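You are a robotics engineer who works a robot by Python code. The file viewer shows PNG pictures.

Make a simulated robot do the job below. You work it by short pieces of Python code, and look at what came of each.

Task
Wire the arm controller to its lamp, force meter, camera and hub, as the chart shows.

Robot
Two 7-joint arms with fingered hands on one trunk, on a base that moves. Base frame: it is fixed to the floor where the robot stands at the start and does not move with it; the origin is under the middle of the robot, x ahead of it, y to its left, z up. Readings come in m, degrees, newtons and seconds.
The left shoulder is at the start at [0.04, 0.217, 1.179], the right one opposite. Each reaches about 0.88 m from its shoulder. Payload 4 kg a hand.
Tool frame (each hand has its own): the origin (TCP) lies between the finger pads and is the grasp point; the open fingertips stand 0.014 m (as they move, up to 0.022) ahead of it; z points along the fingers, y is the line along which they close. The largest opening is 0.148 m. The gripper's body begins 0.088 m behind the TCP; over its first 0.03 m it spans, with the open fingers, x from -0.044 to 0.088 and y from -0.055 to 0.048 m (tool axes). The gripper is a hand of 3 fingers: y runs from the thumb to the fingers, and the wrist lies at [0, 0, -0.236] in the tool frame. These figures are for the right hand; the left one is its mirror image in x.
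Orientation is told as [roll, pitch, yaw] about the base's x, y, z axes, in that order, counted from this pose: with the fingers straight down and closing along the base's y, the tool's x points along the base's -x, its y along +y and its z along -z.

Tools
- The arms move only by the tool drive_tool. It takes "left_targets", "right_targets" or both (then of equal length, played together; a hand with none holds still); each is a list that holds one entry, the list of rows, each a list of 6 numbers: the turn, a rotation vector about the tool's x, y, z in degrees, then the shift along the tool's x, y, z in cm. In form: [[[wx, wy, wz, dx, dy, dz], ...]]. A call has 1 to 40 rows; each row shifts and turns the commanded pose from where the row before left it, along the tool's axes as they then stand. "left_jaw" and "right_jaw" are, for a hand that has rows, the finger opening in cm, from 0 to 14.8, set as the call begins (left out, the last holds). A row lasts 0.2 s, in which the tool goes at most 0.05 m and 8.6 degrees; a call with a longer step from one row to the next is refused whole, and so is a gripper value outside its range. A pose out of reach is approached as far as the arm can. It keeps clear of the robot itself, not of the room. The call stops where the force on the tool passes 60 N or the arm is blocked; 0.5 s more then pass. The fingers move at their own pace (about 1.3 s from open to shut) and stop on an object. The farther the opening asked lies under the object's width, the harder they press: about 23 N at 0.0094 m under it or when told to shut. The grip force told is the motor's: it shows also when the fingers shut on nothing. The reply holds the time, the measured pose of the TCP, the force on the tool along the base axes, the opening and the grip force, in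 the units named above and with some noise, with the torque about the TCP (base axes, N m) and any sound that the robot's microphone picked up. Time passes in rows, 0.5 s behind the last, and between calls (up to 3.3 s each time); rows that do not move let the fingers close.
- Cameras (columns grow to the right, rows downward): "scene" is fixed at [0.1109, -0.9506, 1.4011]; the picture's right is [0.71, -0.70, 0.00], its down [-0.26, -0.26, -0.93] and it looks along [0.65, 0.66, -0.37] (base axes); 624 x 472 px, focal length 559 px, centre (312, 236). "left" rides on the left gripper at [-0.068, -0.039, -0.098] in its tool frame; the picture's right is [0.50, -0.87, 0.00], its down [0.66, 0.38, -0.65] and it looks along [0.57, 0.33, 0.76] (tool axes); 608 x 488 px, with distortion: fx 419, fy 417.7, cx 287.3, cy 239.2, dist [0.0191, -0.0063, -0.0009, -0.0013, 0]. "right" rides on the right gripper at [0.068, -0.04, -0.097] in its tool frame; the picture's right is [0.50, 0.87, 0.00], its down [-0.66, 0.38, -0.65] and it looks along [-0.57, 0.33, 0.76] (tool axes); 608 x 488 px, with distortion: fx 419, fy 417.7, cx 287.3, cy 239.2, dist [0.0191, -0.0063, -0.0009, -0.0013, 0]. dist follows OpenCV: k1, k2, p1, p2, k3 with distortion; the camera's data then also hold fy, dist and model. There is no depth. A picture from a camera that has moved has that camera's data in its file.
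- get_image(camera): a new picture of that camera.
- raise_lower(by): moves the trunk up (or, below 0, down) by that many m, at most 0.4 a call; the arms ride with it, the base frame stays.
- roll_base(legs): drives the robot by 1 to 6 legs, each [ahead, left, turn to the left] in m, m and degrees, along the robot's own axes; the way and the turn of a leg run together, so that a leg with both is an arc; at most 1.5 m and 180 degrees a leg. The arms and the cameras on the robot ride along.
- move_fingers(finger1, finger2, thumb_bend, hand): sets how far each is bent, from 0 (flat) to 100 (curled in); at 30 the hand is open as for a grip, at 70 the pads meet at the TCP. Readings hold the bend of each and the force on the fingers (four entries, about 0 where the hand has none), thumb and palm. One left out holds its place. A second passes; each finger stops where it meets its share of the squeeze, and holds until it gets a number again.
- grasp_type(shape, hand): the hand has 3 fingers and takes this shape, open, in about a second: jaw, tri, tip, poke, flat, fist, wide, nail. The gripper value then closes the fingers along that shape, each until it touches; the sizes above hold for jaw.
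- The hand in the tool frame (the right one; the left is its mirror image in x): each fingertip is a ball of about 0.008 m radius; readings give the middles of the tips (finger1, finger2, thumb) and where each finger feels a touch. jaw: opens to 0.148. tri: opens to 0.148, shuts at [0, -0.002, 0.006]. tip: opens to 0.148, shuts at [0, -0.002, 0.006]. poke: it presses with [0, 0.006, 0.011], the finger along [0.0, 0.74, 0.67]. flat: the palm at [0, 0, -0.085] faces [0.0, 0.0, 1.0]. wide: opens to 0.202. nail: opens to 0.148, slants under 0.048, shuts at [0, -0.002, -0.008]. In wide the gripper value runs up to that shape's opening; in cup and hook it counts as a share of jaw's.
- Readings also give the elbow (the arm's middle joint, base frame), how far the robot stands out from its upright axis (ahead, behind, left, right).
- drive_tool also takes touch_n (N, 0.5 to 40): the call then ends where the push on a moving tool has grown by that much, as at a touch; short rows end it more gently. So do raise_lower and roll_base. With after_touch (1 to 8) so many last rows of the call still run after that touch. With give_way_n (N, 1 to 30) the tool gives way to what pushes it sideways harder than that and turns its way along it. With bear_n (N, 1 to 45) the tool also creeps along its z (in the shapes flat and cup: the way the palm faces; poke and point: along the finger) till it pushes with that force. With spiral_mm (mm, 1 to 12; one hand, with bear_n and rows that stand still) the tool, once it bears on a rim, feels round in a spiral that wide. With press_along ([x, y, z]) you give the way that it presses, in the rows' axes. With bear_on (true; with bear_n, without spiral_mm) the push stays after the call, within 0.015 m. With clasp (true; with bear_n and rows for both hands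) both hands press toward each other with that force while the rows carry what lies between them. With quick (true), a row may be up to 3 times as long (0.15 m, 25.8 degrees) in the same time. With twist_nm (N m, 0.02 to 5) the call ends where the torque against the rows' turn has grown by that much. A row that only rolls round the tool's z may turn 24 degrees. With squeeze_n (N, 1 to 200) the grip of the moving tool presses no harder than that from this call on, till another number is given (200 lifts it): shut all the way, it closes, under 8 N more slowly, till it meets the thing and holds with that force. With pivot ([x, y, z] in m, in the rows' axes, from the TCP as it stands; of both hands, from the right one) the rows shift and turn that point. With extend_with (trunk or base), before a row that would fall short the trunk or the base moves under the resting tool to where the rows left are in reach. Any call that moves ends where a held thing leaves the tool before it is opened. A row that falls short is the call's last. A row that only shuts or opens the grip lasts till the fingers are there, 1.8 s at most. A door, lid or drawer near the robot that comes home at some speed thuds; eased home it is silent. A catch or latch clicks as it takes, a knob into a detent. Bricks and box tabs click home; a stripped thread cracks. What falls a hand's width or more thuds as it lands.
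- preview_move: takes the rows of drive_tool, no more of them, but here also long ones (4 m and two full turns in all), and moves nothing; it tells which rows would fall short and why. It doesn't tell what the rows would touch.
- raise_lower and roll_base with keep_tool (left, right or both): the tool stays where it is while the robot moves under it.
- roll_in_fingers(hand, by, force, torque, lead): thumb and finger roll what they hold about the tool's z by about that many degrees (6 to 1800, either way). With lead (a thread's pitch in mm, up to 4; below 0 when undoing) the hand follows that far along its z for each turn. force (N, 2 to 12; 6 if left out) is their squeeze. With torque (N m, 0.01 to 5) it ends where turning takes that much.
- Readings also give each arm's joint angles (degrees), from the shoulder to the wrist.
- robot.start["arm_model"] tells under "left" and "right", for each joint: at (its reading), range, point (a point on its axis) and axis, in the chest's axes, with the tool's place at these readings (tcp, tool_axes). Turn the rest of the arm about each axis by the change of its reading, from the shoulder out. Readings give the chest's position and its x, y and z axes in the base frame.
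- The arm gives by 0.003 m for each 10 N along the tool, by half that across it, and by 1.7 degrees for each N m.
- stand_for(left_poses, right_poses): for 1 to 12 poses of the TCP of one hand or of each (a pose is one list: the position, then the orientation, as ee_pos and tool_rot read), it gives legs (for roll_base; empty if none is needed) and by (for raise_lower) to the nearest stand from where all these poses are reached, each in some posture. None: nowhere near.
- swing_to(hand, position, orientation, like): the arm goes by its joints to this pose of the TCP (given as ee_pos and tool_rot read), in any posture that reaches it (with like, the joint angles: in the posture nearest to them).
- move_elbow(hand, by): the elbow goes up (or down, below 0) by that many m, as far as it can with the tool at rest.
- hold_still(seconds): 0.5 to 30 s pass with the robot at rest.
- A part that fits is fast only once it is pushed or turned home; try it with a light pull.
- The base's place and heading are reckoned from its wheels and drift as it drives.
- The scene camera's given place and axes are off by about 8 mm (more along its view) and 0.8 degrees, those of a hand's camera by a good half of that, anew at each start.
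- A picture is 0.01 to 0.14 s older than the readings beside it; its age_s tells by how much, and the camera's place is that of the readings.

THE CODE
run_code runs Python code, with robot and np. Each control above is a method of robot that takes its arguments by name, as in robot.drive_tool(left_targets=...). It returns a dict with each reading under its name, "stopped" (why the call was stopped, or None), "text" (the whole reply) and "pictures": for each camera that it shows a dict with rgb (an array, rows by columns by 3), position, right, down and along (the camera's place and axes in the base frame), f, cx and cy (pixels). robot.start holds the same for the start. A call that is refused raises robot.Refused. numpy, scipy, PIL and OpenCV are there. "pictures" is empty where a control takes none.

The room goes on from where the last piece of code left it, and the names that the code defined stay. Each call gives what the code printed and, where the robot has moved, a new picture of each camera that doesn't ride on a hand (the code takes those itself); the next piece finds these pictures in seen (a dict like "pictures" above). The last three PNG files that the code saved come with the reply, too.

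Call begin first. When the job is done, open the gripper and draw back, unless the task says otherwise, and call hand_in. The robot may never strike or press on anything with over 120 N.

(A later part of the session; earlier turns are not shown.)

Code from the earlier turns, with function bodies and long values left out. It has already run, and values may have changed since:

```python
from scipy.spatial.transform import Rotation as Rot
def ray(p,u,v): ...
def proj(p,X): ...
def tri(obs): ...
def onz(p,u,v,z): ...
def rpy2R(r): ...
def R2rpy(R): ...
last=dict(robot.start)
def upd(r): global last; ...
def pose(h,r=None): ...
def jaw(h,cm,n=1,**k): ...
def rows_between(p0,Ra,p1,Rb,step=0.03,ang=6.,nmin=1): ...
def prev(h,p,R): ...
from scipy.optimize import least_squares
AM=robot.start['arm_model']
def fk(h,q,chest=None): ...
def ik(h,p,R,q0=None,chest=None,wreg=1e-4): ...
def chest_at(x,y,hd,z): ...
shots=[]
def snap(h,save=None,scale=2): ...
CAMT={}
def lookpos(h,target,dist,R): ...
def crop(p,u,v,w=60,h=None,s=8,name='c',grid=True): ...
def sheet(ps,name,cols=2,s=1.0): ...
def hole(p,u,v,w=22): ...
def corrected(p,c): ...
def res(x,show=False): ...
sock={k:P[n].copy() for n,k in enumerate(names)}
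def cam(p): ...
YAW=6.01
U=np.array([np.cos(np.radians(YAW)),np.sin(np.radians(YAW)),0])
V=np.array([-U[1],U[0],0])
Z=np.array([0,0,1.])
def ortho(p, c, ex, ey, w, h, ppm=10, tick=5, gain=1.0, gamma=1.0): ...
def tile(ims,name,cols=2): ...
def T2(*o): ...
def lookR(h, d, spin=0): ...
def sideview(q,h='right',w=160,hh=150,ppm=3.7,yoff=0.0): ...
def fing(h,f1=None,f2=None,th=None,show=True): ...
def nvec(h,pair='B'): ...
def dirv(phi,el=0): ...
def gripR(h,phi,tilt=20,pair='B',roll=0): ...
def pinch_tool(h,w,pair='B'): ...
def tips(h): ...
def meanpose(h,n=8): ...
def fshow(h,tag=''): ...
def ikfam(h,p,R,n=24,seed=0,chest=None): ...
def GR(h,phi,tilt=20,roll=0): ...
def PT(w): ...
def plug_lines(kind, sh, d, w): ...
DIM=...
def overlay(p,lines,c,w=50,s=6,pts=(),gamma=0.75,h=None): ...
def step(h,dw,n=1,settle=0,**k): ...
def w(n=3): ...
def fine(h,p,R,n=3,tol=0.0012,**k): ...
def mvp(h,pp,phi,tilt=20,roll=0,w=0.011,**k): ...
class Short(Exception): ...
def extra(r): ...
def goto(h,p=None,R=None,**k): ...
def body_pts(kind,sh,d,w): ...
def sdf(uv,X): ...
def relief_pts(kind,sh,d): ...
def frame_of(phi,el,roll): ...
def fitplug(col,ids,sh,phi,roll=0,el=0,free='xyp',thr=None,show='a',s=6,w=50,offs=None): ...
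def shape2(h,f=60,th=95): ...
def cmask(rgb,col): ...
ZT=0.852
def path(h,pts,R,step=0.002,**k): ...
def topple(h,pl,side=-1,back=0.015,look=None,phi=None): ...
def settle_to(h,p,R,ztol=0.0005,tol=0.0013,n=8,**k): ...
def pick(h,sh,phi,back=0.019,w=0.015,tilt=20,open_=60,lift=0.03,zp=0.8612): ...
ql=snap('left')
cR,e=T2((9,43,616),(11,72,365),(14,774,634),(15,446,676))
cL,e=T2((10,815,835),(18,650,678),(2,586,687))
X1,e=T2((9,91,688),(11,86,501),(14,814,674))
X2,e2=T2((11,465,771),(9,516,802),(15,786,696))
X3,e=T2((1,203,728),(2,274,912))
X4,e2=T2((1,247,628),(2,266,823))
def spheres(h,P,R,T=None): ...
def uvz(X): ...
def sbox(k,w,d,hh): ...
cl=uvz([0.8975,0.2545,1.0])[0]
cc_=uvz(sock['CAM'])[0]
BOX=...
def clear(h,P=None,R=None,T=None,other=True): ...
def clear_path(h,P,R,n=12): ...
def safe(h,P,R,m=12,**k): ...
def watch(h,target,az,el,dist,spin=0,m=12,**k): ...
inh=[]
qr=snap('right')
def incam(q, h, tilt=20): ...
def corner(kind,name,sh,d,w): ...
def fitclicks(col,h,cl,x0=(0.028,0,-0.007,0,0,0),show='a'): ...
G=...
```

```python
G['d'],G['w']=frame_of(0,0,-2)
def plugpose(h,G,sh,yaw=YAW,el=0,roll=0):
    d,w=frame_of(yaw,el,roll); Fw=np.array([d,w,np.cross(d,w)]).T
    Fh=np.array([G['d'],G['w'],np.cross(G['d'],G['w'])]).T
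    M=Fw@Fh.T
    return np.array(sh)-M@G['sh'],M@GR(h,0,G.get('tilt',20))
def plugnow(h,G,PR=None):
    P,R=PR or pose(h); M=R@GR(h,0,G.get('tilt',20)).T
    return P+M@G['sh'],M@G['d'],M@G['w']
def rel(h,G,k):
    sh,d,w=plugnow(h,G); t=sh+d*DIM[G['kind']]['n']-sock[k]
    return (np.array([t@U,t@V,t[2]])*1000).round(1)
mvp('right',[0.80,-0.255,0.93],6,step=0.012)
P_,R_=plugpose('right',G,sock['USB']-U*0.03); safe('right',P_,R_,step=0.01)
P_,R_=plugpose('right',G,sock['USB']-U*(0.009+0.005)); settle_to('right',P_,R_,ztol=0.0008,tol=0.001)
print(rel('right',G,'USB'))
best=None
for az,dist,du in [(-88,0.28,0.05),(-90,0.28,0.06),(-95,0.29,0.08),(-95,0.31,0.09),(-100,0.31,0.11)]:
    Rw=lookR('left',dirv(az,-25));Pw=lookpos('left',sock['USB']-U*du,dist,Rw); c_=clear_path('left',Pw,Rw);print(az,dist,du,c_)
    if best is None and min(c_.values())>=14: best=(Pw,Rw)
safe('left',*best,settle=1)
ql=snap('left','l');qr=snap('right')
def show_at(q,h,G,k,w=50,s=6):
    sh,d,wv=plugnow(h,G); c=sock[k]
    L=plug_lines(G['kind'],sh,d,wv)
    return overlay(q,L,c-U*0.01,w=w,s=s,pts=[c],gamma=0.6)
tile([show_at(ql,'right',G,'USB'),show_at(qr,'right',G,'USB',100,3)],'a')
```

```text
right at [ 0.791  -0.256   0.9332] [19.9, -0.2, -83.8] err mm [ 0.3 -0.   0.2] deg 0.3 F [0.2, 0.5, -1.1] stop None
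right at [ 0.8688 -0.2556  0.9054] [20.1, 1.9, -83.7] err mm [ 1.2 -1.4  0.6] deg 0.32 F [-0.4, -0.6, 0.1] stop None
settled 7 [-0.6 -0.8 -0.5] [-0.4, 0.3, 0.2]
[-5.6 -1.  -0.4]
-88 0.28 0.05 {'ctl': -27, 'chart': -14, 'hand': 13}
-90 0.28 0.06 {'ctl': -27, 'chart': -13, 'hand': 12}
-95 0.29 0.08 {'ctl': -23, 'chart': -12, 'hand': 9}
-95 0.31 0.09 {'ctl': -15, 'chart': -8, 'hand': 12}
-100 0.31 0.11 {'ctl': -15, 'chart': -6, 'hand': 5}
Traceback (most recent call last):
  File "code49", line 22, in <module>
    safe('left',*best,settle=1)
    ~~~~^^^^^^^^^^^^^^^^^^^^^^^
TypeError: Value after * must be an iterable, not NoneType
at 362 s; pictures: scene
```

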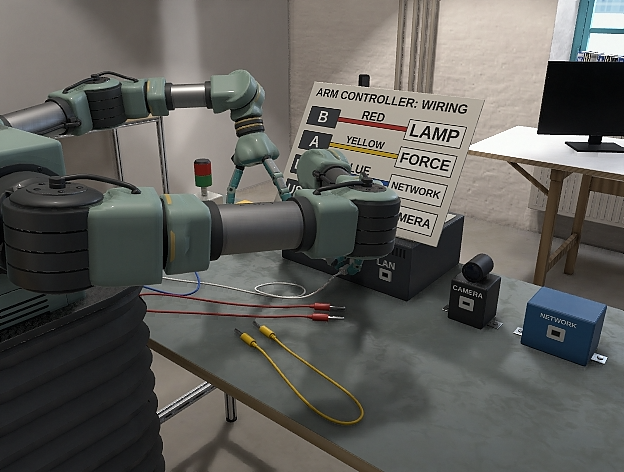

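```python
def los(h,campos,X):
    o='left' if h=='right' else 'right'; C,r=spheres(o,*pose(o))
    d=campos-X;L=np.linalg.norm(d);d/=L;t=np.clip((C-X)@d,0,L)
    return (np.linalg.norm(C-X-t[:,None]*d,axis=1)-r).min()
def findview(h,X,azr,elr,n=1500,m=16,dr=(0.2,0.38),seed=0,needlos=True):
    rng=np.random.default_rng(seed);out=[]
    for i in range(n):
        az,el,dist=rng.uniform(*azr),rng.uniform(*elr),rng.uniform(*dr)
        cp=X-dist*dirv(az,el)
        if needlos and los(h,cp,X)<0.003: continue
        R=lookR(h,dirv(az+rng.uniform(-26,26),el+rng.uniform(-10,22)),rng.uniform(-25,25))
        P=cp-R@CAMT[h][0]; c=(X-cp)@(R@CAMT[h][1]); u,v=287+419*c[0]/c[2],239+418*c[1]/c[2]
        if not(85<u<485 and 50<v<305) or R[2,2]>-0.75: continue
        cl=clear(h,P,R)
        if min(cl.values())<m: continue
        out.append((dist,az,el,P,R,cl))
    out.sort(key=lambda a:a[0])
    for dist,az,el,P,R,cl in out[:40]:
        q,e=ik(h,P,R,wreg=3e-4); rg=np.array(AM[h]['range'])
        if e<0.02 and (np.minimum(q-rg[:,0],rg[:,1]-q)>6).all() and min(clear_path(h,P,R).values())>=m-4:
            print('view',round(dist,3),round(az),round(el),cl,q.round()); return P,R
    raise Short(f'no view {len(out)}')
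P_v,R_v=findview('left',sock['USB']-U*0.008,(-88,-62),(-35,-8),n=3000)
safe('left',P_v,R_v,settle=1)
ql=snap('left','l');qr=snap('right')
def show_at(q,h,G,k,w=50,s=6):
    sh,d,wv=plugnow(h,G); c=sock[k]
    L=plug_lines(G['kind'],sh,d,wv)
    return overlay(q,L,c-U*0.01,w=w,s=s,pts=[c],gamma=0.6)
tile([show_at(ql,'right',G,'USB'),show_at(qr,'right',G,'USB',100,3)],'a')
```

```text
view 0.312 -65 -30 {'hand': 23, 'chart': 29, 'ctl': 30} [ 95.  20. -93.  68. 142. -75. -80.]
left at [ 0.8261 -0.1258  1.0229] [25.5, 28.9, 140.0] err mm [ 2.  -0.6 -0.1] deg 0.28 F [-0.4, -0.5, -0.1] stop None
shot 69 left
shot 70 right
at 363 s; pictures: scene, l.png, a.png
```

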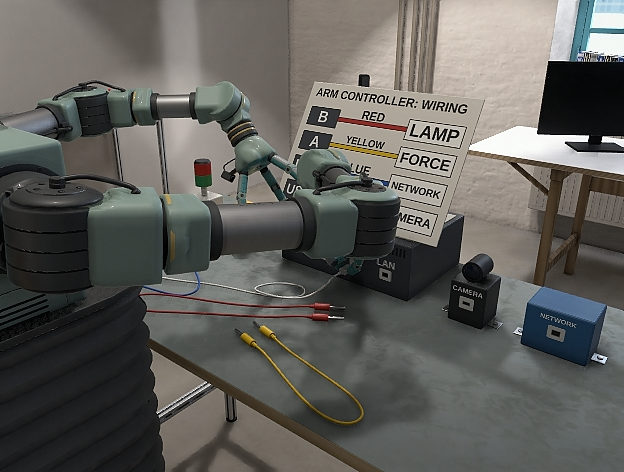

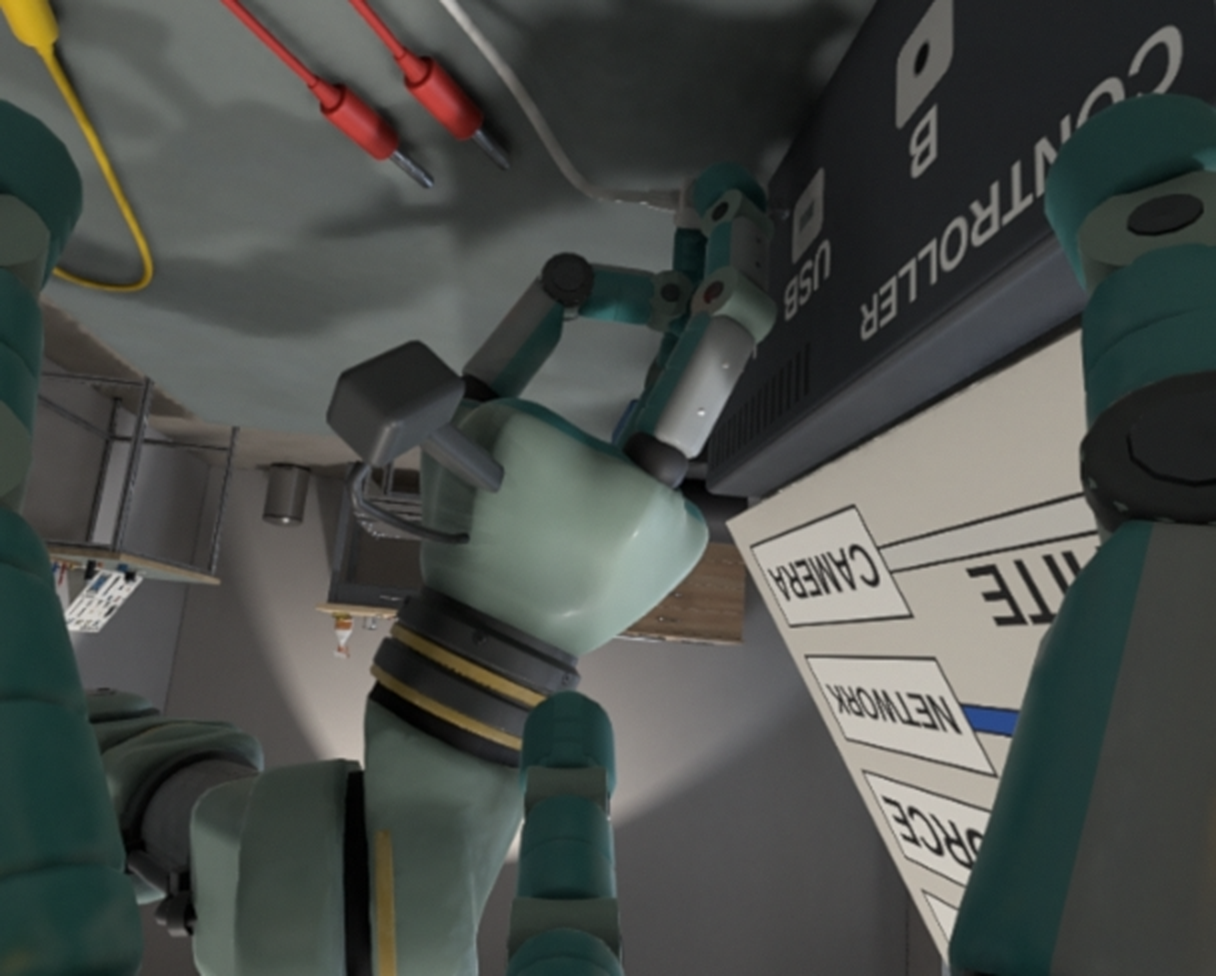

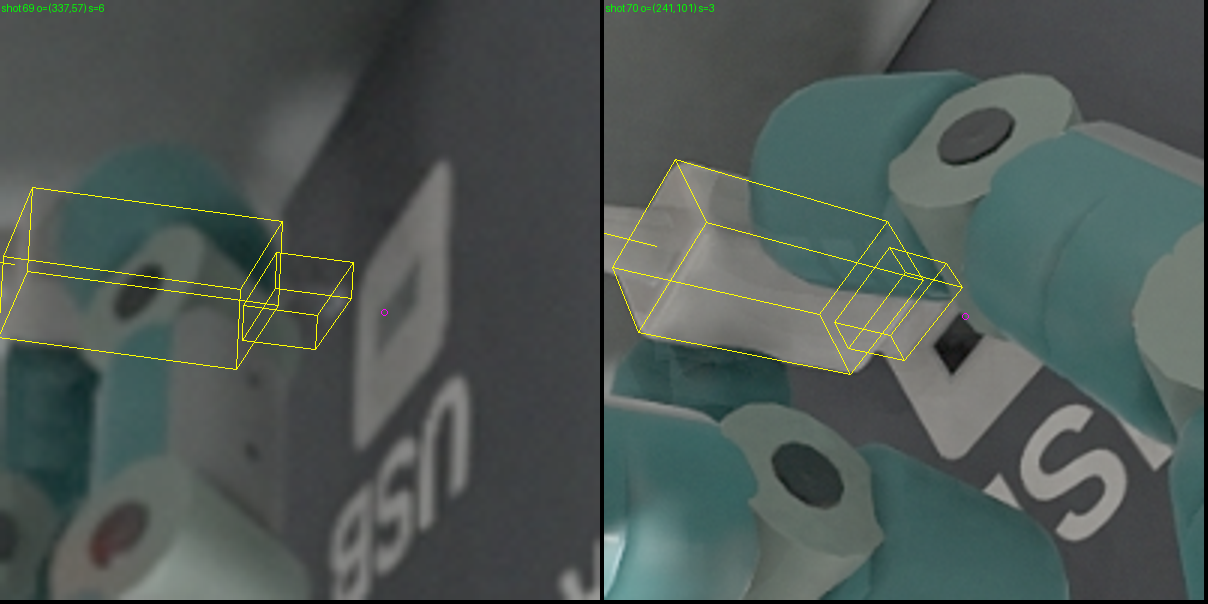

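```python
def faceview(q,k,ppm=12): return ortho(q,sock[k],-V,Z,44,40,ppm,gamma=0.6,gain=1.3)
tile([faceview(ql,'USB'),faceview(qr,'USB'),faceview(ql,'B'),faceview(qr,'B')],'a')
for q in (ql,qr): 
    d=sock['USB']-cam(q)['position'];print(np.array([d@U,d@V,d[2]])/(d@U))
```

```text
[ 1.     -2.8189 -1.6969]
[ 1.     -0.5873 -0.8895]
at 363 s; pictures: a.png
```

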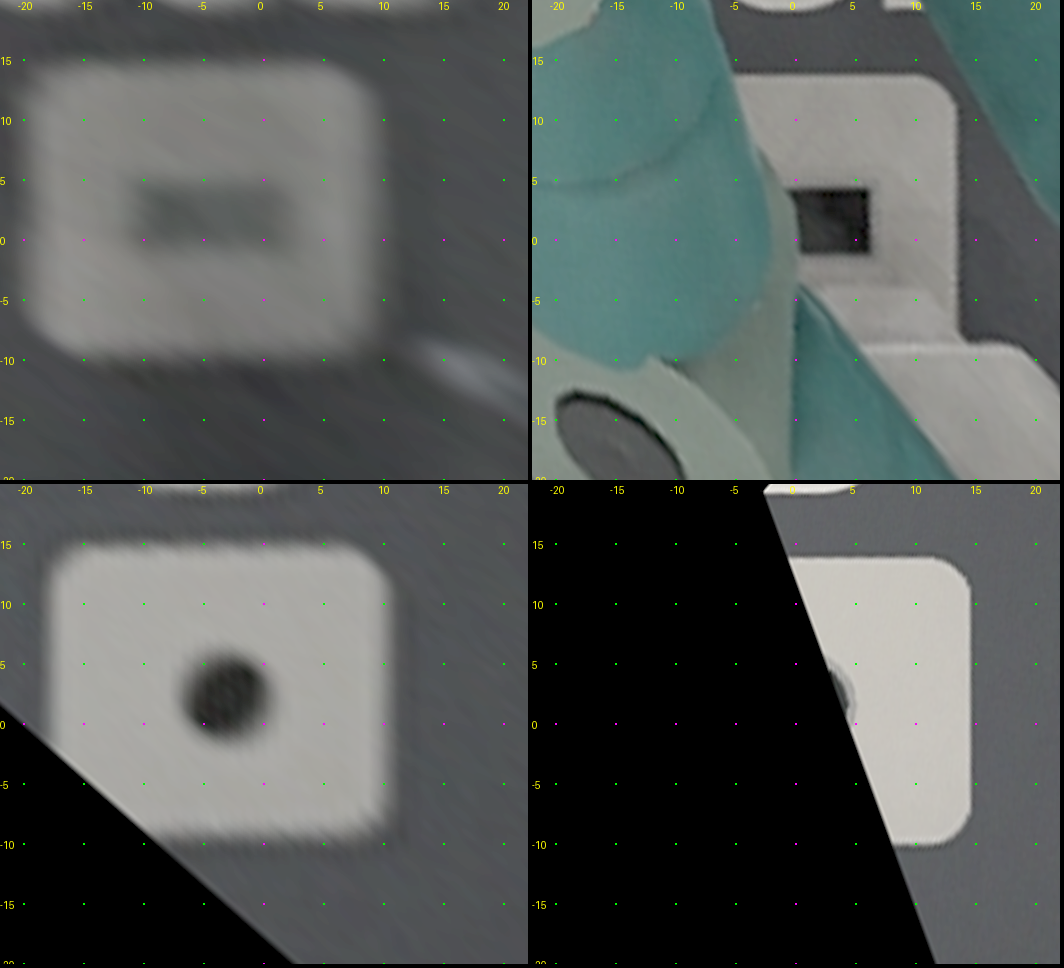

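```python
sock0={k:v.copy() for k,v in sock.items()}
sock['USB']=sock0['USB']+0.002*U-0.0007*V-0.0005*Z
def push(h,G,k,mm,touch=4,stepmm=0.7):
    n=int(np.ceil(abs(mm)/stepmm)); r=step(h,U*mm/1000,n=n,touch_n=touch)
    F=np.array(r[h+'_ft_force']); print('push',rel(h,G,k),'F uvz',np.round([F@U,F@V,F[2]],1),extra(r)); fshow(h); print(r.get(h+'_touch')); return r
push('right',G,'USB',17,touch=3.5)
ql=snap('left');qr=snap('right')
tile([show_at(ql,'right',G,'USB'),show_at(qr,'right',G,'USB',100,3),overlay(ql,[],sock['USB']-U*0.01,gamma=0.5),overlay(qr,[],sock['USB']-U*0.01,100,3)],'a')
```

```text
push [2.3 1.1 0.5] F uvz [-2.3 -0.5  0.7] ["stopped in row 21 (right hand): the force on the tool changed by as much as was asked; the commanded pose now lies on the row's line, as far along as the tool got"]
 367.8 [68.0, 67.0, 97.0] [[12.5, 1.9, 5.0], [-13.8, 2.8, 5.5], [0.3, 24.4, -29.2]] [6.9, 7.2, 0.0, 0.0, 0.0, 0.0]
[[0.0078, 0.0023, 0.0051], [-0.0079, 0.0029, 0.006], None]
shot 71 left
shot 72 right
at 368 s; pictures: scene, a.png
```

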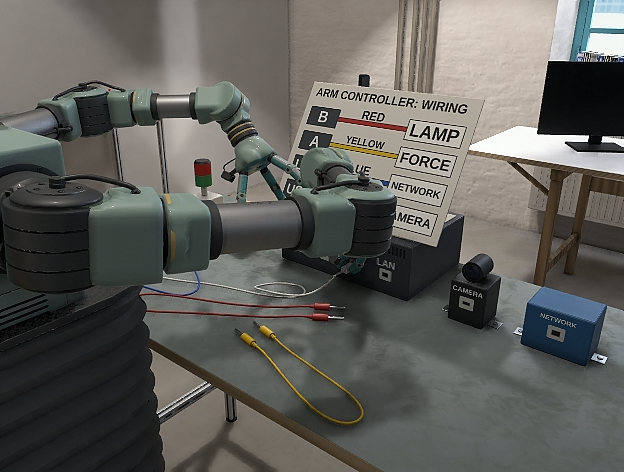

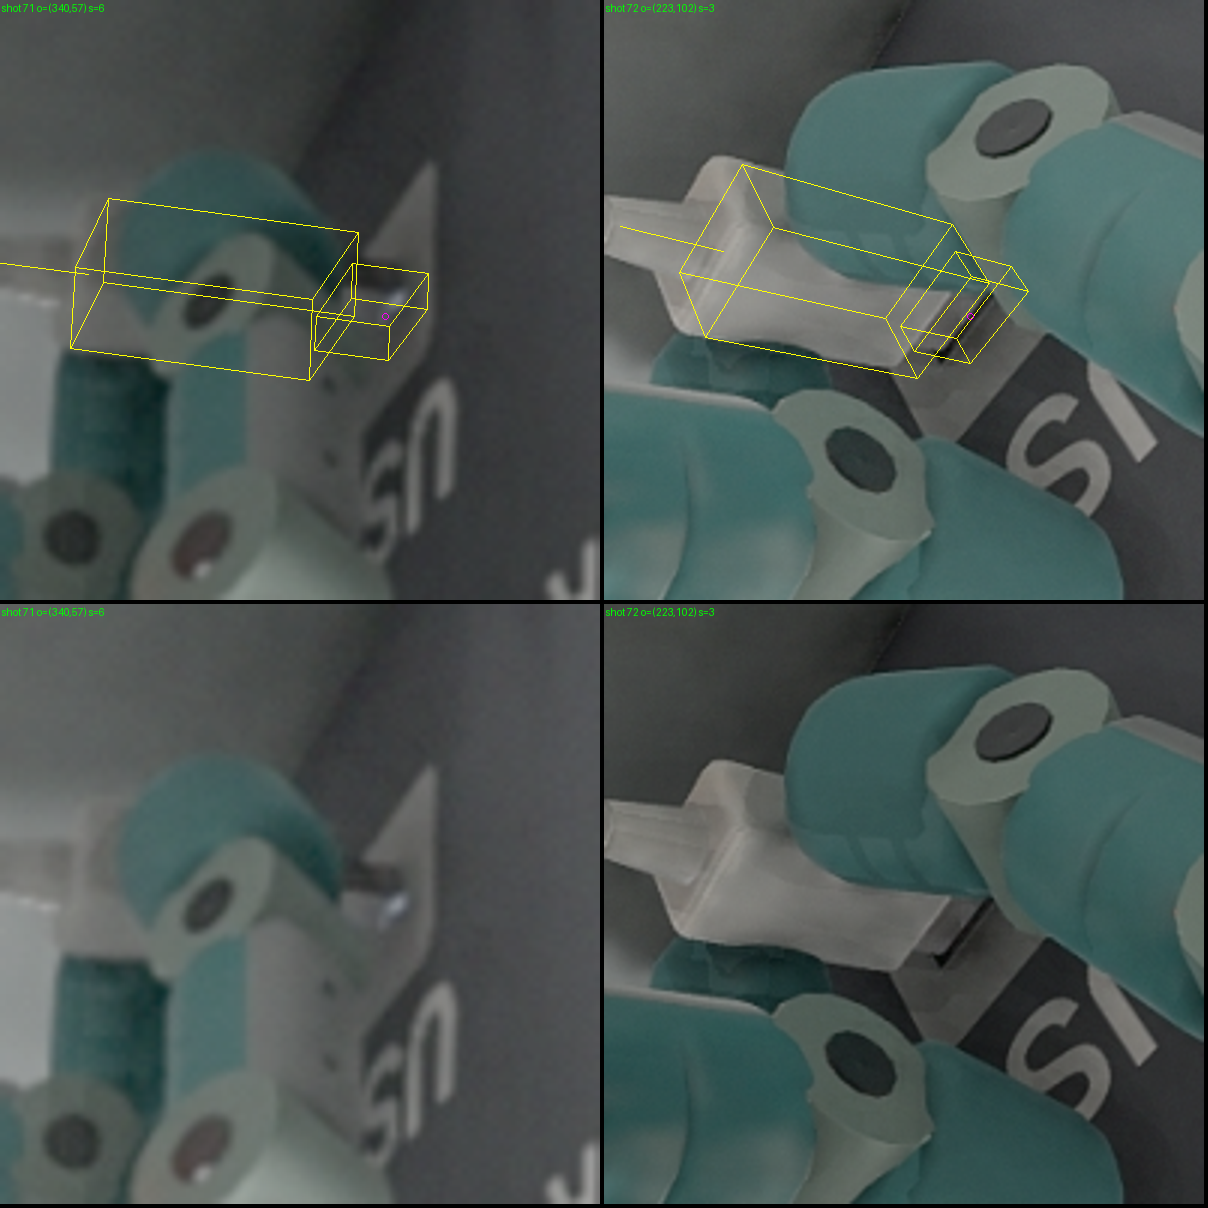

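```python
tile([ortho(q,sock['USB'],-V,Z,34,30,17,tick=2,gamma=0.55,gain=1.5) for q in (ql,qr)],'a')
```

```text
at 368 s; pictures: a.png
```

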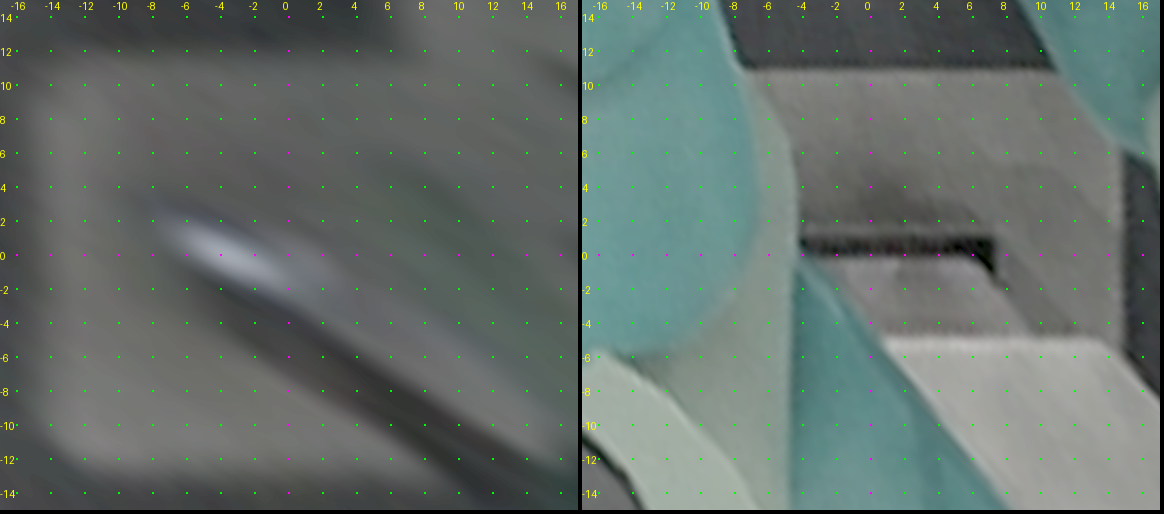

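```python
T0=np.array([[14.3,4.1,5.8],[-14.3,5.2,5.8]])/1000
def state(h,G,k,T0):
    r=upd(robot.hold_still(seconds=0.5));F=np.array(r[h+'_mean force']);P,R=pose(h)
    df=R@(np.array(r[h+'_fingertips'])[:2].mean(0)-T0.mean(0))*1000; df=np.array([df@U,df@V,df[2]])
    print('tip',(rel(h,G,k)+df).round(1),'defl',df.round(1),'F',np.round([F@U,F@V,F[2]],1),'ff',r[h+'_finger forces'][:3],extra(r))
    return rel(h,G,k)+df,np.array([F@U,F@V,F[2]])
for i in range(3):
    r=step('right',U*0.002,n=3,touch_n=5); print(extra(r))
    t,F=state('right',G,'USB',T0)
    if F[0]<-7: break
ql=snap('left');qr=snap('right')
tile([overlay(ql,[],sock['USB']-U*0.01,gamma=0.5),overlay(qr,[],sock['USB']-U*0.01,100,3)],'a')
```

```text
[]
tip [0.6 0.1 0.4] defl [-2.4 -0.6 -0.3] F [-4.3 -0.6  0.7] ff [6.6, 7.4, 0.0] []
[]
tip [ 2.  -0.8  2.2] defl [-3.4 -0.9 -0.2] F [-4.5 -1.1  0.9] ff [6.7, 7.7, 0.0] []
[]
tip [ 3.1 -0.   0.8] defl [-4.  -0.7 -0.4] F [-5.6 -0.6  1.5] ff [6.9, 7.7, 0.0] []
shot 73 left
shot 74 right
at 372 s; pictures: scene, a.png
```

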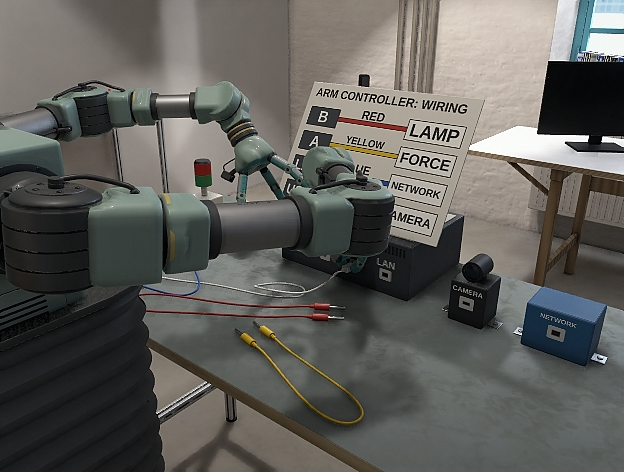

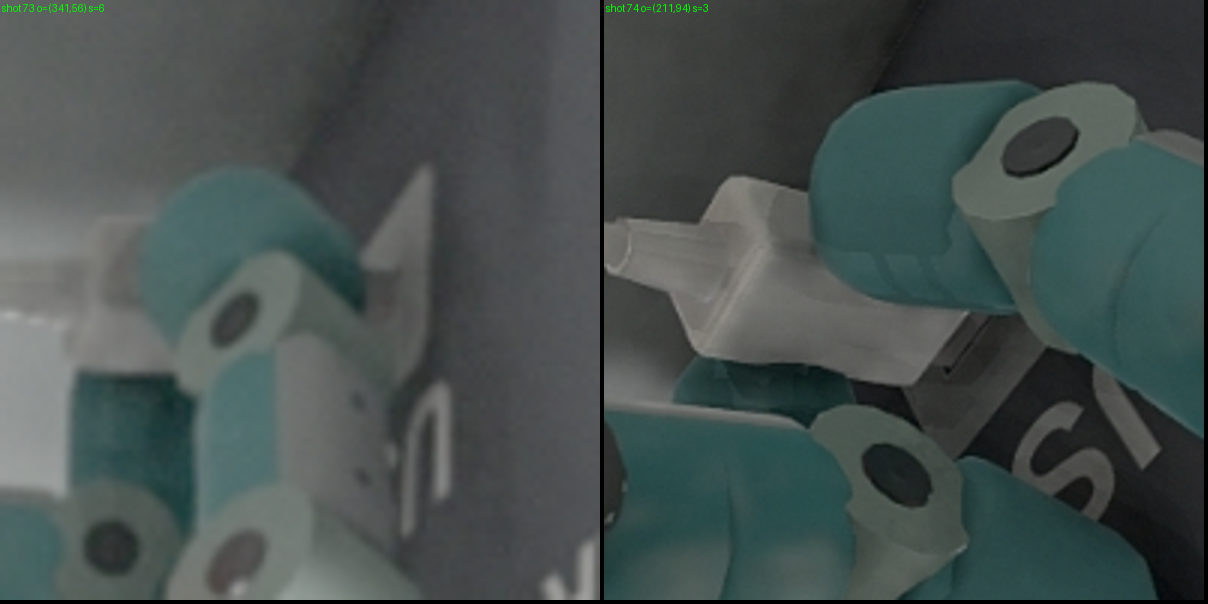

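```python
for i in range(7):
    r=step('right',U*0.002,n=3,touch_n=6); 
    if extra(r): print(extra(r))
    t,F=state('right',G,'USB',T0); print(last.get('right_touch'))
    if F[0]<-11.5 or t[0]>11: break
ql=snap('left');qr=snap('right')
tile([overlay(ql,[],sock['USB']-U*0.01,gamma=0.5),overlay(qr,[],sock['USB']-U*0.01,100,3)],'a')
```

```text
tip [3.3 0.5 1.7] defl [-4.2 -0.5 -0.4] F [-6.6 -1.2  1.6] ff [6.9, 8.1, 0.0] []
[[0.0068, 0.0, 0.0051], [-0.0077, 0.0012, 0.0056], None]
tip [4.4 0.8 2. ] defl [-4.3  0.6 -1. ] F [-6.7 -0.6  1.7] ff [7.3, 8.2, 0.0] []
[[0.0085, 0.0002, 0.0047], [-0.0073, -0.0001, 0.0046], None]
tip [9.  0.6 2.4] defl [-3.9 -0.2 -0.5] F [-6.8 -0.9  0.9] ff [6.0, 6.8, 0.0] []
[[0.0079, 0.0014, 0.0053], [-0.0083, 0.0017, 0.0069], [0.002, 0.0328, -0.0274]]
tip [10.2  0.7  1.8] defl [-3.9 -0.2 -0.5] F [-6.7 -1.5  1.5] ff [5.8, 6.9, 0.1] []
[[0.0077, 0.0009, 0.0047], [-0.0076, 0.0004, 0.0071], [0.0023, 0.0335, -0.0344]]
["stopped in row 3 (right hand): the force on the tool changed by as much as was asked; the commanded pose now lies on the row's line, as far along as the tool got"]
tip [ 9.4  0.4 -1.5] defl [-1.1 -0.3  0.4] F [-12.1  -1.5  -4.7] ff [5.8, 6.6, 0.0] []
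[[0.0081, 0.0026, 0.005], [-0.0086, 0.0032, 0.0071], [0.0027, 0.0354, -0.0299]]
shot 75 left
shot 76 right
at 381 s; pictures: scene, a.png
```

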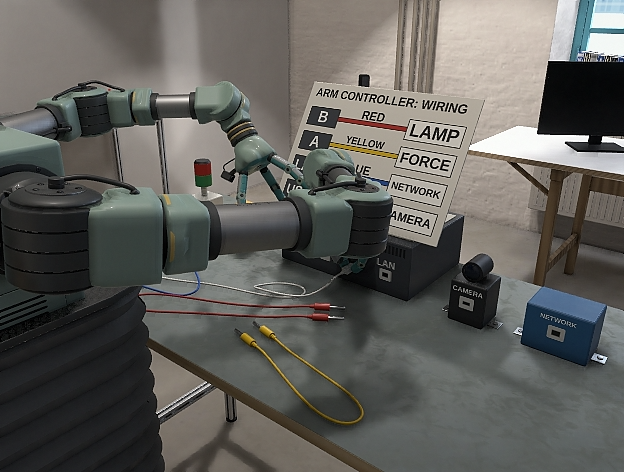

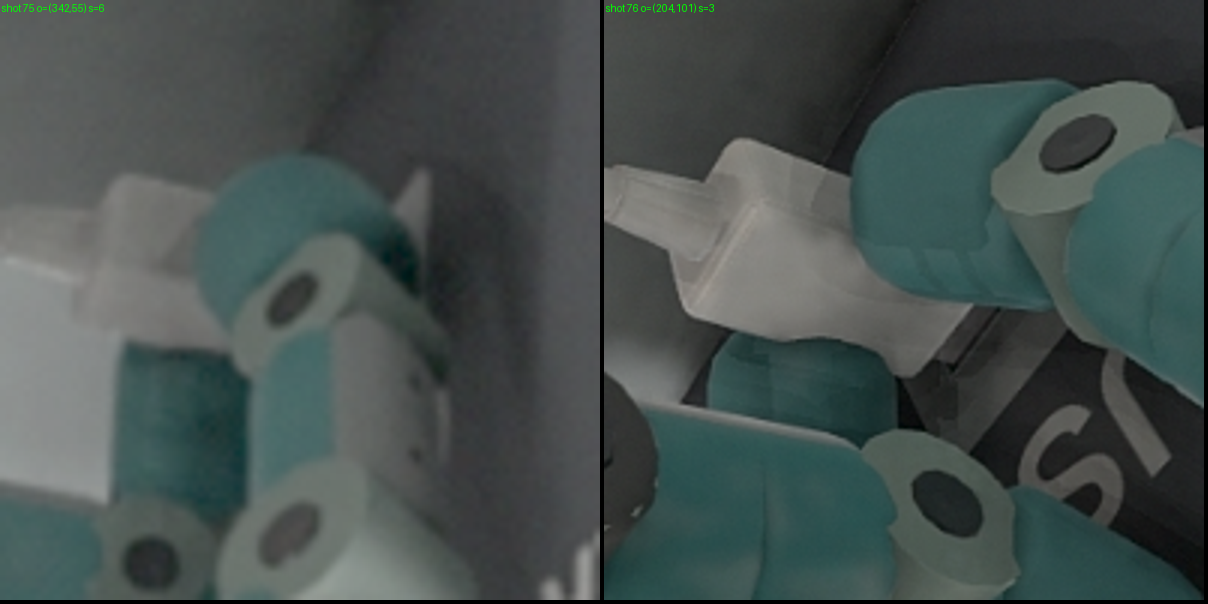

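```python
def fitworld(col,cl,k,x0=(-5,0,0,6,0,0),show='a'):
    kind=col if col in DIM else 'ban'; cs=[cam(i) for i,_,_,_ in cl]
    W=lambda x:sock[k]+(x[0]*U+x[1]*V+x[2]*Z)/1000
    def f(x):
        d,w=frame_of(*x[3:6]);r=[]
        for n,(i,o,s,pts) in enumerate(cl):
            for nm,(u,v) in pts.items():
                r+=list((proj(cs[n],corner(kind,nm,W(x),d,w))+x[6+2*n:8+2*n]-(np.array([u,v])/s-.5+o))/1.0)
        return np.r_[r,x[6:]/1.3,x[5]/30]
    o=least_squares(f,np.r_[x0,np.zeros(2*len(cl))]);x=o.x;sd=np.sqrt(np.diag(np.linalg.inv(o.jac.T@o.jac)))
    d,w=frame_of(*x[3:6]);print('shoulder uvz, yaw, el, roll',x[:6].round(1),'+-',sd[:6].round(1),'rms',np.sqrt(np.mean(o.fun**2)).round(2))
    if show: tile([overlay(i,plug_lines(kind,W(x),d,w),W(x)-0.008*d,w=300//s,s=s,pts=[sock[k]],gamma=0.6) for (i,_,s,_) in cl],show)
    return x[:6]
fitworld('white',[(71,(340,57),6,dict(rlb=(78,195),rrt=(55,348))),(72,(223,102),3,dict(rlb=(114,155),rlt=(135,222),rrt=(75,334),rrb=(52,280),frt=(298,368)))],'USB',show=None)
fitworld('white',[(73,(341,56),6,dict(rlb=(100,215),rrt=(68,368))),(74,(211,94),3,dict(rlb=(133,175),rlt=(155,243),rrt=(92,354),rrb=(68,298),frt=(308,386)))],'USB',show=None)
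fitworld('white',[(75,(342,55),6,dict(rlb=(120,173),rlt=(112,255),rrt=(75,328))),(76,(204,101),3,dict(rlb=(136,137),rlt=(156,200),rrt=(85,315),rrb=(66,262),frt=(314,377)))],'USB')
```

```text
shoulder uvz, yaw, el, roll [-9.4  1.6  0.   8.3  0.6 -1.9] +- [0.7 0.9 1.  0.8 1.1 1.4] rms 0.95
shoulder uvz, yaw, el, roll [-6.4 -0.4  0.6  6.2 -2.1 -1. ] +- [0.7 0.9 1.  0.8 1.1 1.3] rms 1.0
shoulder uvz, yaw, el, roll [-5.6  0.8 -0.4  3.7  3.5 -2.8] +- [0.7 0.9 1.  0.7 1.1 1.3] rms 0.7
at 381 s; pictures: a.png
```

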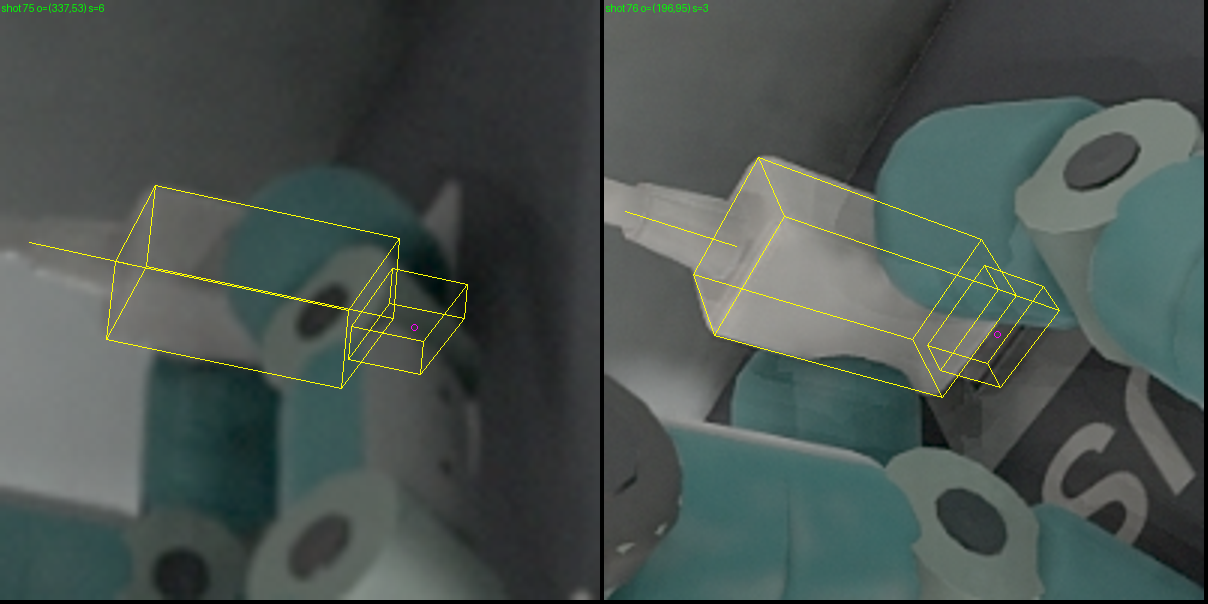

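```python
step('right',-U*0.003+Z*0.0015,n=3); state('right',G,'USB',T0)
step('right',-U*0.002,n=2); state('right',G,'USB',T0)
fing('right',62,62)
step('right',-U*0.02,n=8)
ql=snap('left');qr=snap('right')
L=plug_lines('white',sock['USB']-0.0056*U,U,V)
tile([overlay(ql,L,sock['USB']-U*0.02,gamma=0.5),overlay(qr,L,sock['USB']-U*0.02,100,3)],'a')
```

```text
tip [ 9.  -0.2 -0.6] defl [-1.1 -0.3  0.4] F [-7.6 -1.  -5.8] ff [5.6, 6.4, 0.1] []
tip [10.2  0.2  2.8] defl [-1.2  0.4  0.3] F [ 1.8 -0.6 -0.9] ff [5.5, 6.3, 0.0] []
right bend [62.0, 62.0, 96.0] tips [[19.5, 11.6, 6.0], [-20.0, 11.0, 6.0], [-0.1, 25.4, -30.6]] ff [0.7, 0.2, 0.0, 0.1, 0.0, 0.0] grip 0.1 F [-1.5, 0.3, -0.6] 
shot 77 left
shot 78 right
at 387 s; pictures: scene, a.png
```

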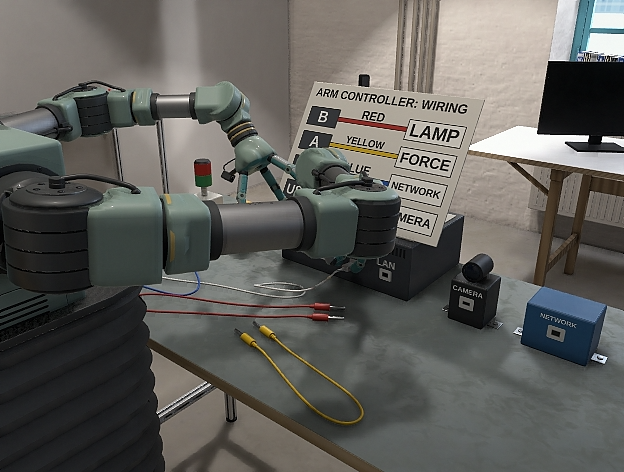

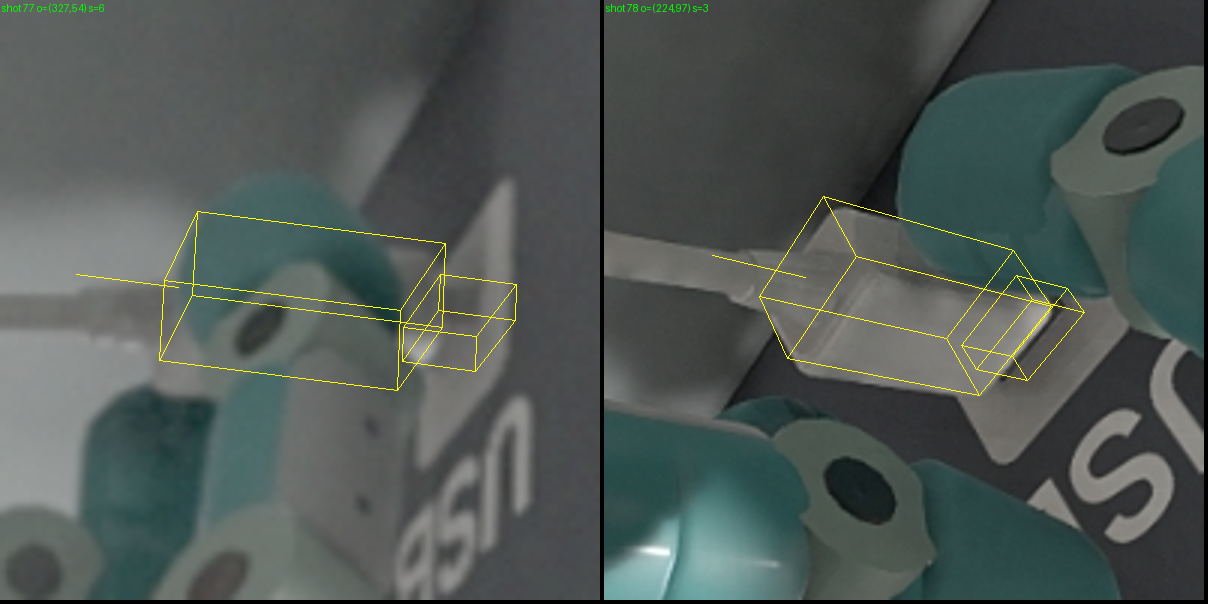

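```python
def tipuvz(h,k):
    t=tips(h)[:2].mean(0)-sock[k]; return (np.array([t@U,t@V,t[2]])*1000).round(1)
def pstate(h,k):
    r=upd(robot.hold_still(seconds=0.5));F=np.array(r[h+'_mean force']);F=np.array([F@U,F@V,F[2]])
    print('tips uvz',tipuvz(h,k),'F',F.round(1),'ff',r[h+'_finger forces'][:3],'bend',r[h+'_bend'],(np.array(r[h+'_fingertips'])[:2]*1000).round(1).tolist(),'thumb',(r.get(h+'_touch') or [0,0,None])[2],extra(r))
    return F
R=GR('right',YAW,20)
P_=sock['USB']-0.0445*U+0.001*Z-R@np.array([0,0.005,0.006])
goto('right',P_,R,step=0.004); settle_to('right',P_,R,ztol=0.0008,tol=0.001)
fing('right',68,68); pstate('right','USB')
ql=snap('left');qr=snap('right')
tile([overlay(ql,L,sock['USB']-U*0.03,gamma=0.5),overlay(qr,L,sock['USB']-U*0.03,100,3)],'a')
```

```text
right at [ 0.874  -0.2549  0.901 ] [19.8, 0.0, -83.8] err mm [-0.5  0.4  0.8] deg 0.28 F [0.5, 0.1, 0.6] stop None
settled 0 [-0.5  0.4  0.8] [0.5, 0.1, 0.6]
right bend [69.0, 68.0, 99.0] tips [[9.1, 5.1, 6.2], [-8.4, 5.0, 5.7], [0.0, 24.6, -30.6]] ff [2.7, 2.1, 0.0, 0.0, 0.0, 0.0] grip 2.3 F [-0.2, 0.5, 0.6] 
tips uvz [-43.8  -0.6   1.7] F [-2.3 -0.  -0. ] ff [2.9, 1.8, 0.0] bend [68.0, 68.0, 97.0] [[9.8, 5.7, 5.8], [-9.4, 5.9, 6.6]] thumb None []
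shot 79 left
shot 80 right
at 390 s; pictures: scene, a.png
```

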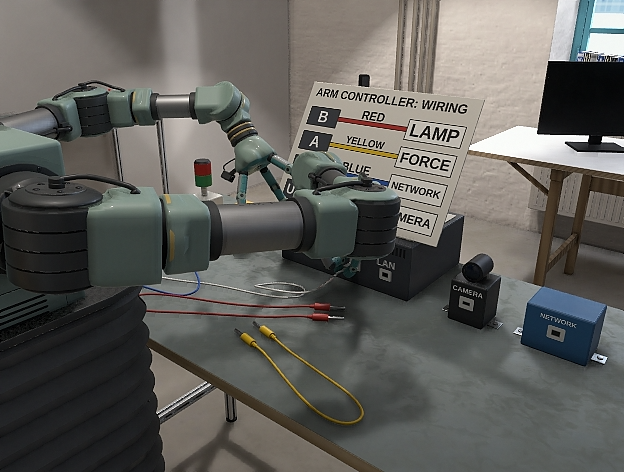

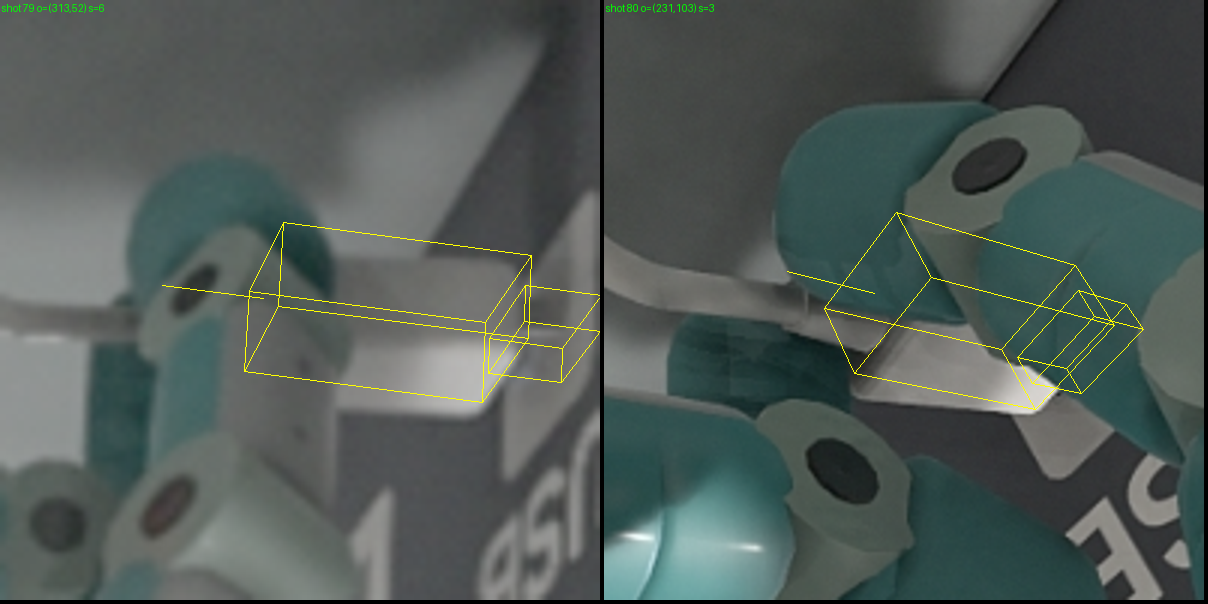

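```python
fing('right',65,65)
step('right',Z*0.003,n=2); pstate('right','USB')
fing('right',69,69); pstate('right','USB')
t=tipuvz('right','USB')
step('right',-Z*0.0035-V*t[1]/1000,n=3); pstate('right','USB')
for i in range(8):
    r=step('right',U*0.002,n=3,touch_n=7)
    if extra(r): print(extra(r))
    F=pstate('right','USB')
    if F[0]<-13: break
ql=snap('left');qr=snap('right')
L=plug_lines('white',sock['USB'],U,V)
tile([overlay(ql,L,sock['USB']-U*0.02,gamma=0.5),overlay(qr,L,sock['USB']-U*0.02,100,3)],'a')
```

```text
right bend [65.0, 65.0, 96.0] tips [[14.7, 8.7, 5.9], [-15.1, 9.1, 5.6], [0.0, 25.2, -30.7]] ff [0.0, 0.1, 0.0, 0.1, 0.1, 0.0] grip 0.0 F [-0.4, -0.5, 0.1] 
tips uvz [-41.3  -1.2   5.7] F [0.2 0.3 0.3] ff [0.0, 0.0, 0.1] bend [65.0, 65.0, 97.0] [[14.7, 8.7, 5.9], [-15.1, 9.1, 5.6]] thumb None []
right bend [69.0, 69.0, 98.0] tips [[8.6, 4.4, 6.1], [-8.4, 4.3, 5.9], [-0.6, 26.1, -32.1]] ff [4.7, 4.1, 0.0, 0.0, 0.1, 0.1] grip 4.3 F [1.5, 0.3, -0.8] 
tips uvz [-45.5  -0.9   4.2] F [ 1.   0.1 -0.1] ff [4.7, 4.2, 0.0] bend [69.0, 69.0, 99.0] [[8.6, 4.4, 6.1], [-8.4, 4.3, 5.9]] thumb None []
tips uvz [-44.6   1.1   1.4] F [-0.  -0.4  0.3] ff [4.8, 5.1, 0.0] bend [69.0, 69.0, 98.0] [[9.7, 5.1, 5.1], [-8.5, 5.2, 4.2]] thumb None []
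tips uvz [-43.8  -0.4   0.3] F [-2.5  0.   0.6] ff [5.6, 5.5, 0.0] bend [69.0, 70.0, 99.0] [[8.8, 4.0, 5.4], [-9.0, 4.2, 5.8]] thumb None []
tips uvz [-44.3   0.3  -0.4] F [-4.3  0.3  0.7] ff [5.9, 6.0, 0.0] bend [70.0, 70.0, 98.0] [[9.2, 3.2, 5.4], [-8.6, 2.5, 5.5]] thumb None []
["stopped in row 3 (right hand): the force on the tool changed by as much as was asked; the commanded pose now lies on the row's line, as far along as the tool got"]
tips uvz [-41.6   1.4  -0.2] F [-8.5  0.1 -0.2] ff [6.1, 6.1, 0.0] bend [67.0, 67.0, 97.0] [[10.0, 7.3, 7.8], [-9.4, 8.5, 7.3]] thumb None []
tips uvz [-42.    1.7  -0.2] F [-11.2  -0.6  -0.1] ff [7.4, 7.1, 0.0] bend [67.0, 67.0, 98.0] [[10.0, 7.3, 7.8], [-8.4, 7.1, 7.4]] thumb None []
['heard: snap']
tips uvz [-38.5   2.4  -0.9] F [-8.7 -0.2  0. ] ff [6.3, 6.4, 0.0] bend [67.0, 67.0, 96.0] [[10.0, 7.3, 7.8], [-8.4, 7.1, 7.4]] thumb None []
tips uvz [-38.    1.   -1.5] F [-10.9   0.2  -0. ] ff [7.5, 7.1, 0.1] bend [67.0, 68.0, 98.0] [[10.0, 7.3, 7.8], [-8.4, 7.1, 7.4]] thumb None []
tips uvz [-38.    2.8   0.1] F [-13.6  -0.2   0. ] ff [8.7, 8.3, 0.0] bend [68.0, 68.0, 98.0] [[10.3, 6.8, 6.6], [-9.4, 5.7, 7.1]] thumb None []
shot 81 left
shot 82 right
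at 407 s; pictures: scene, a.png
```

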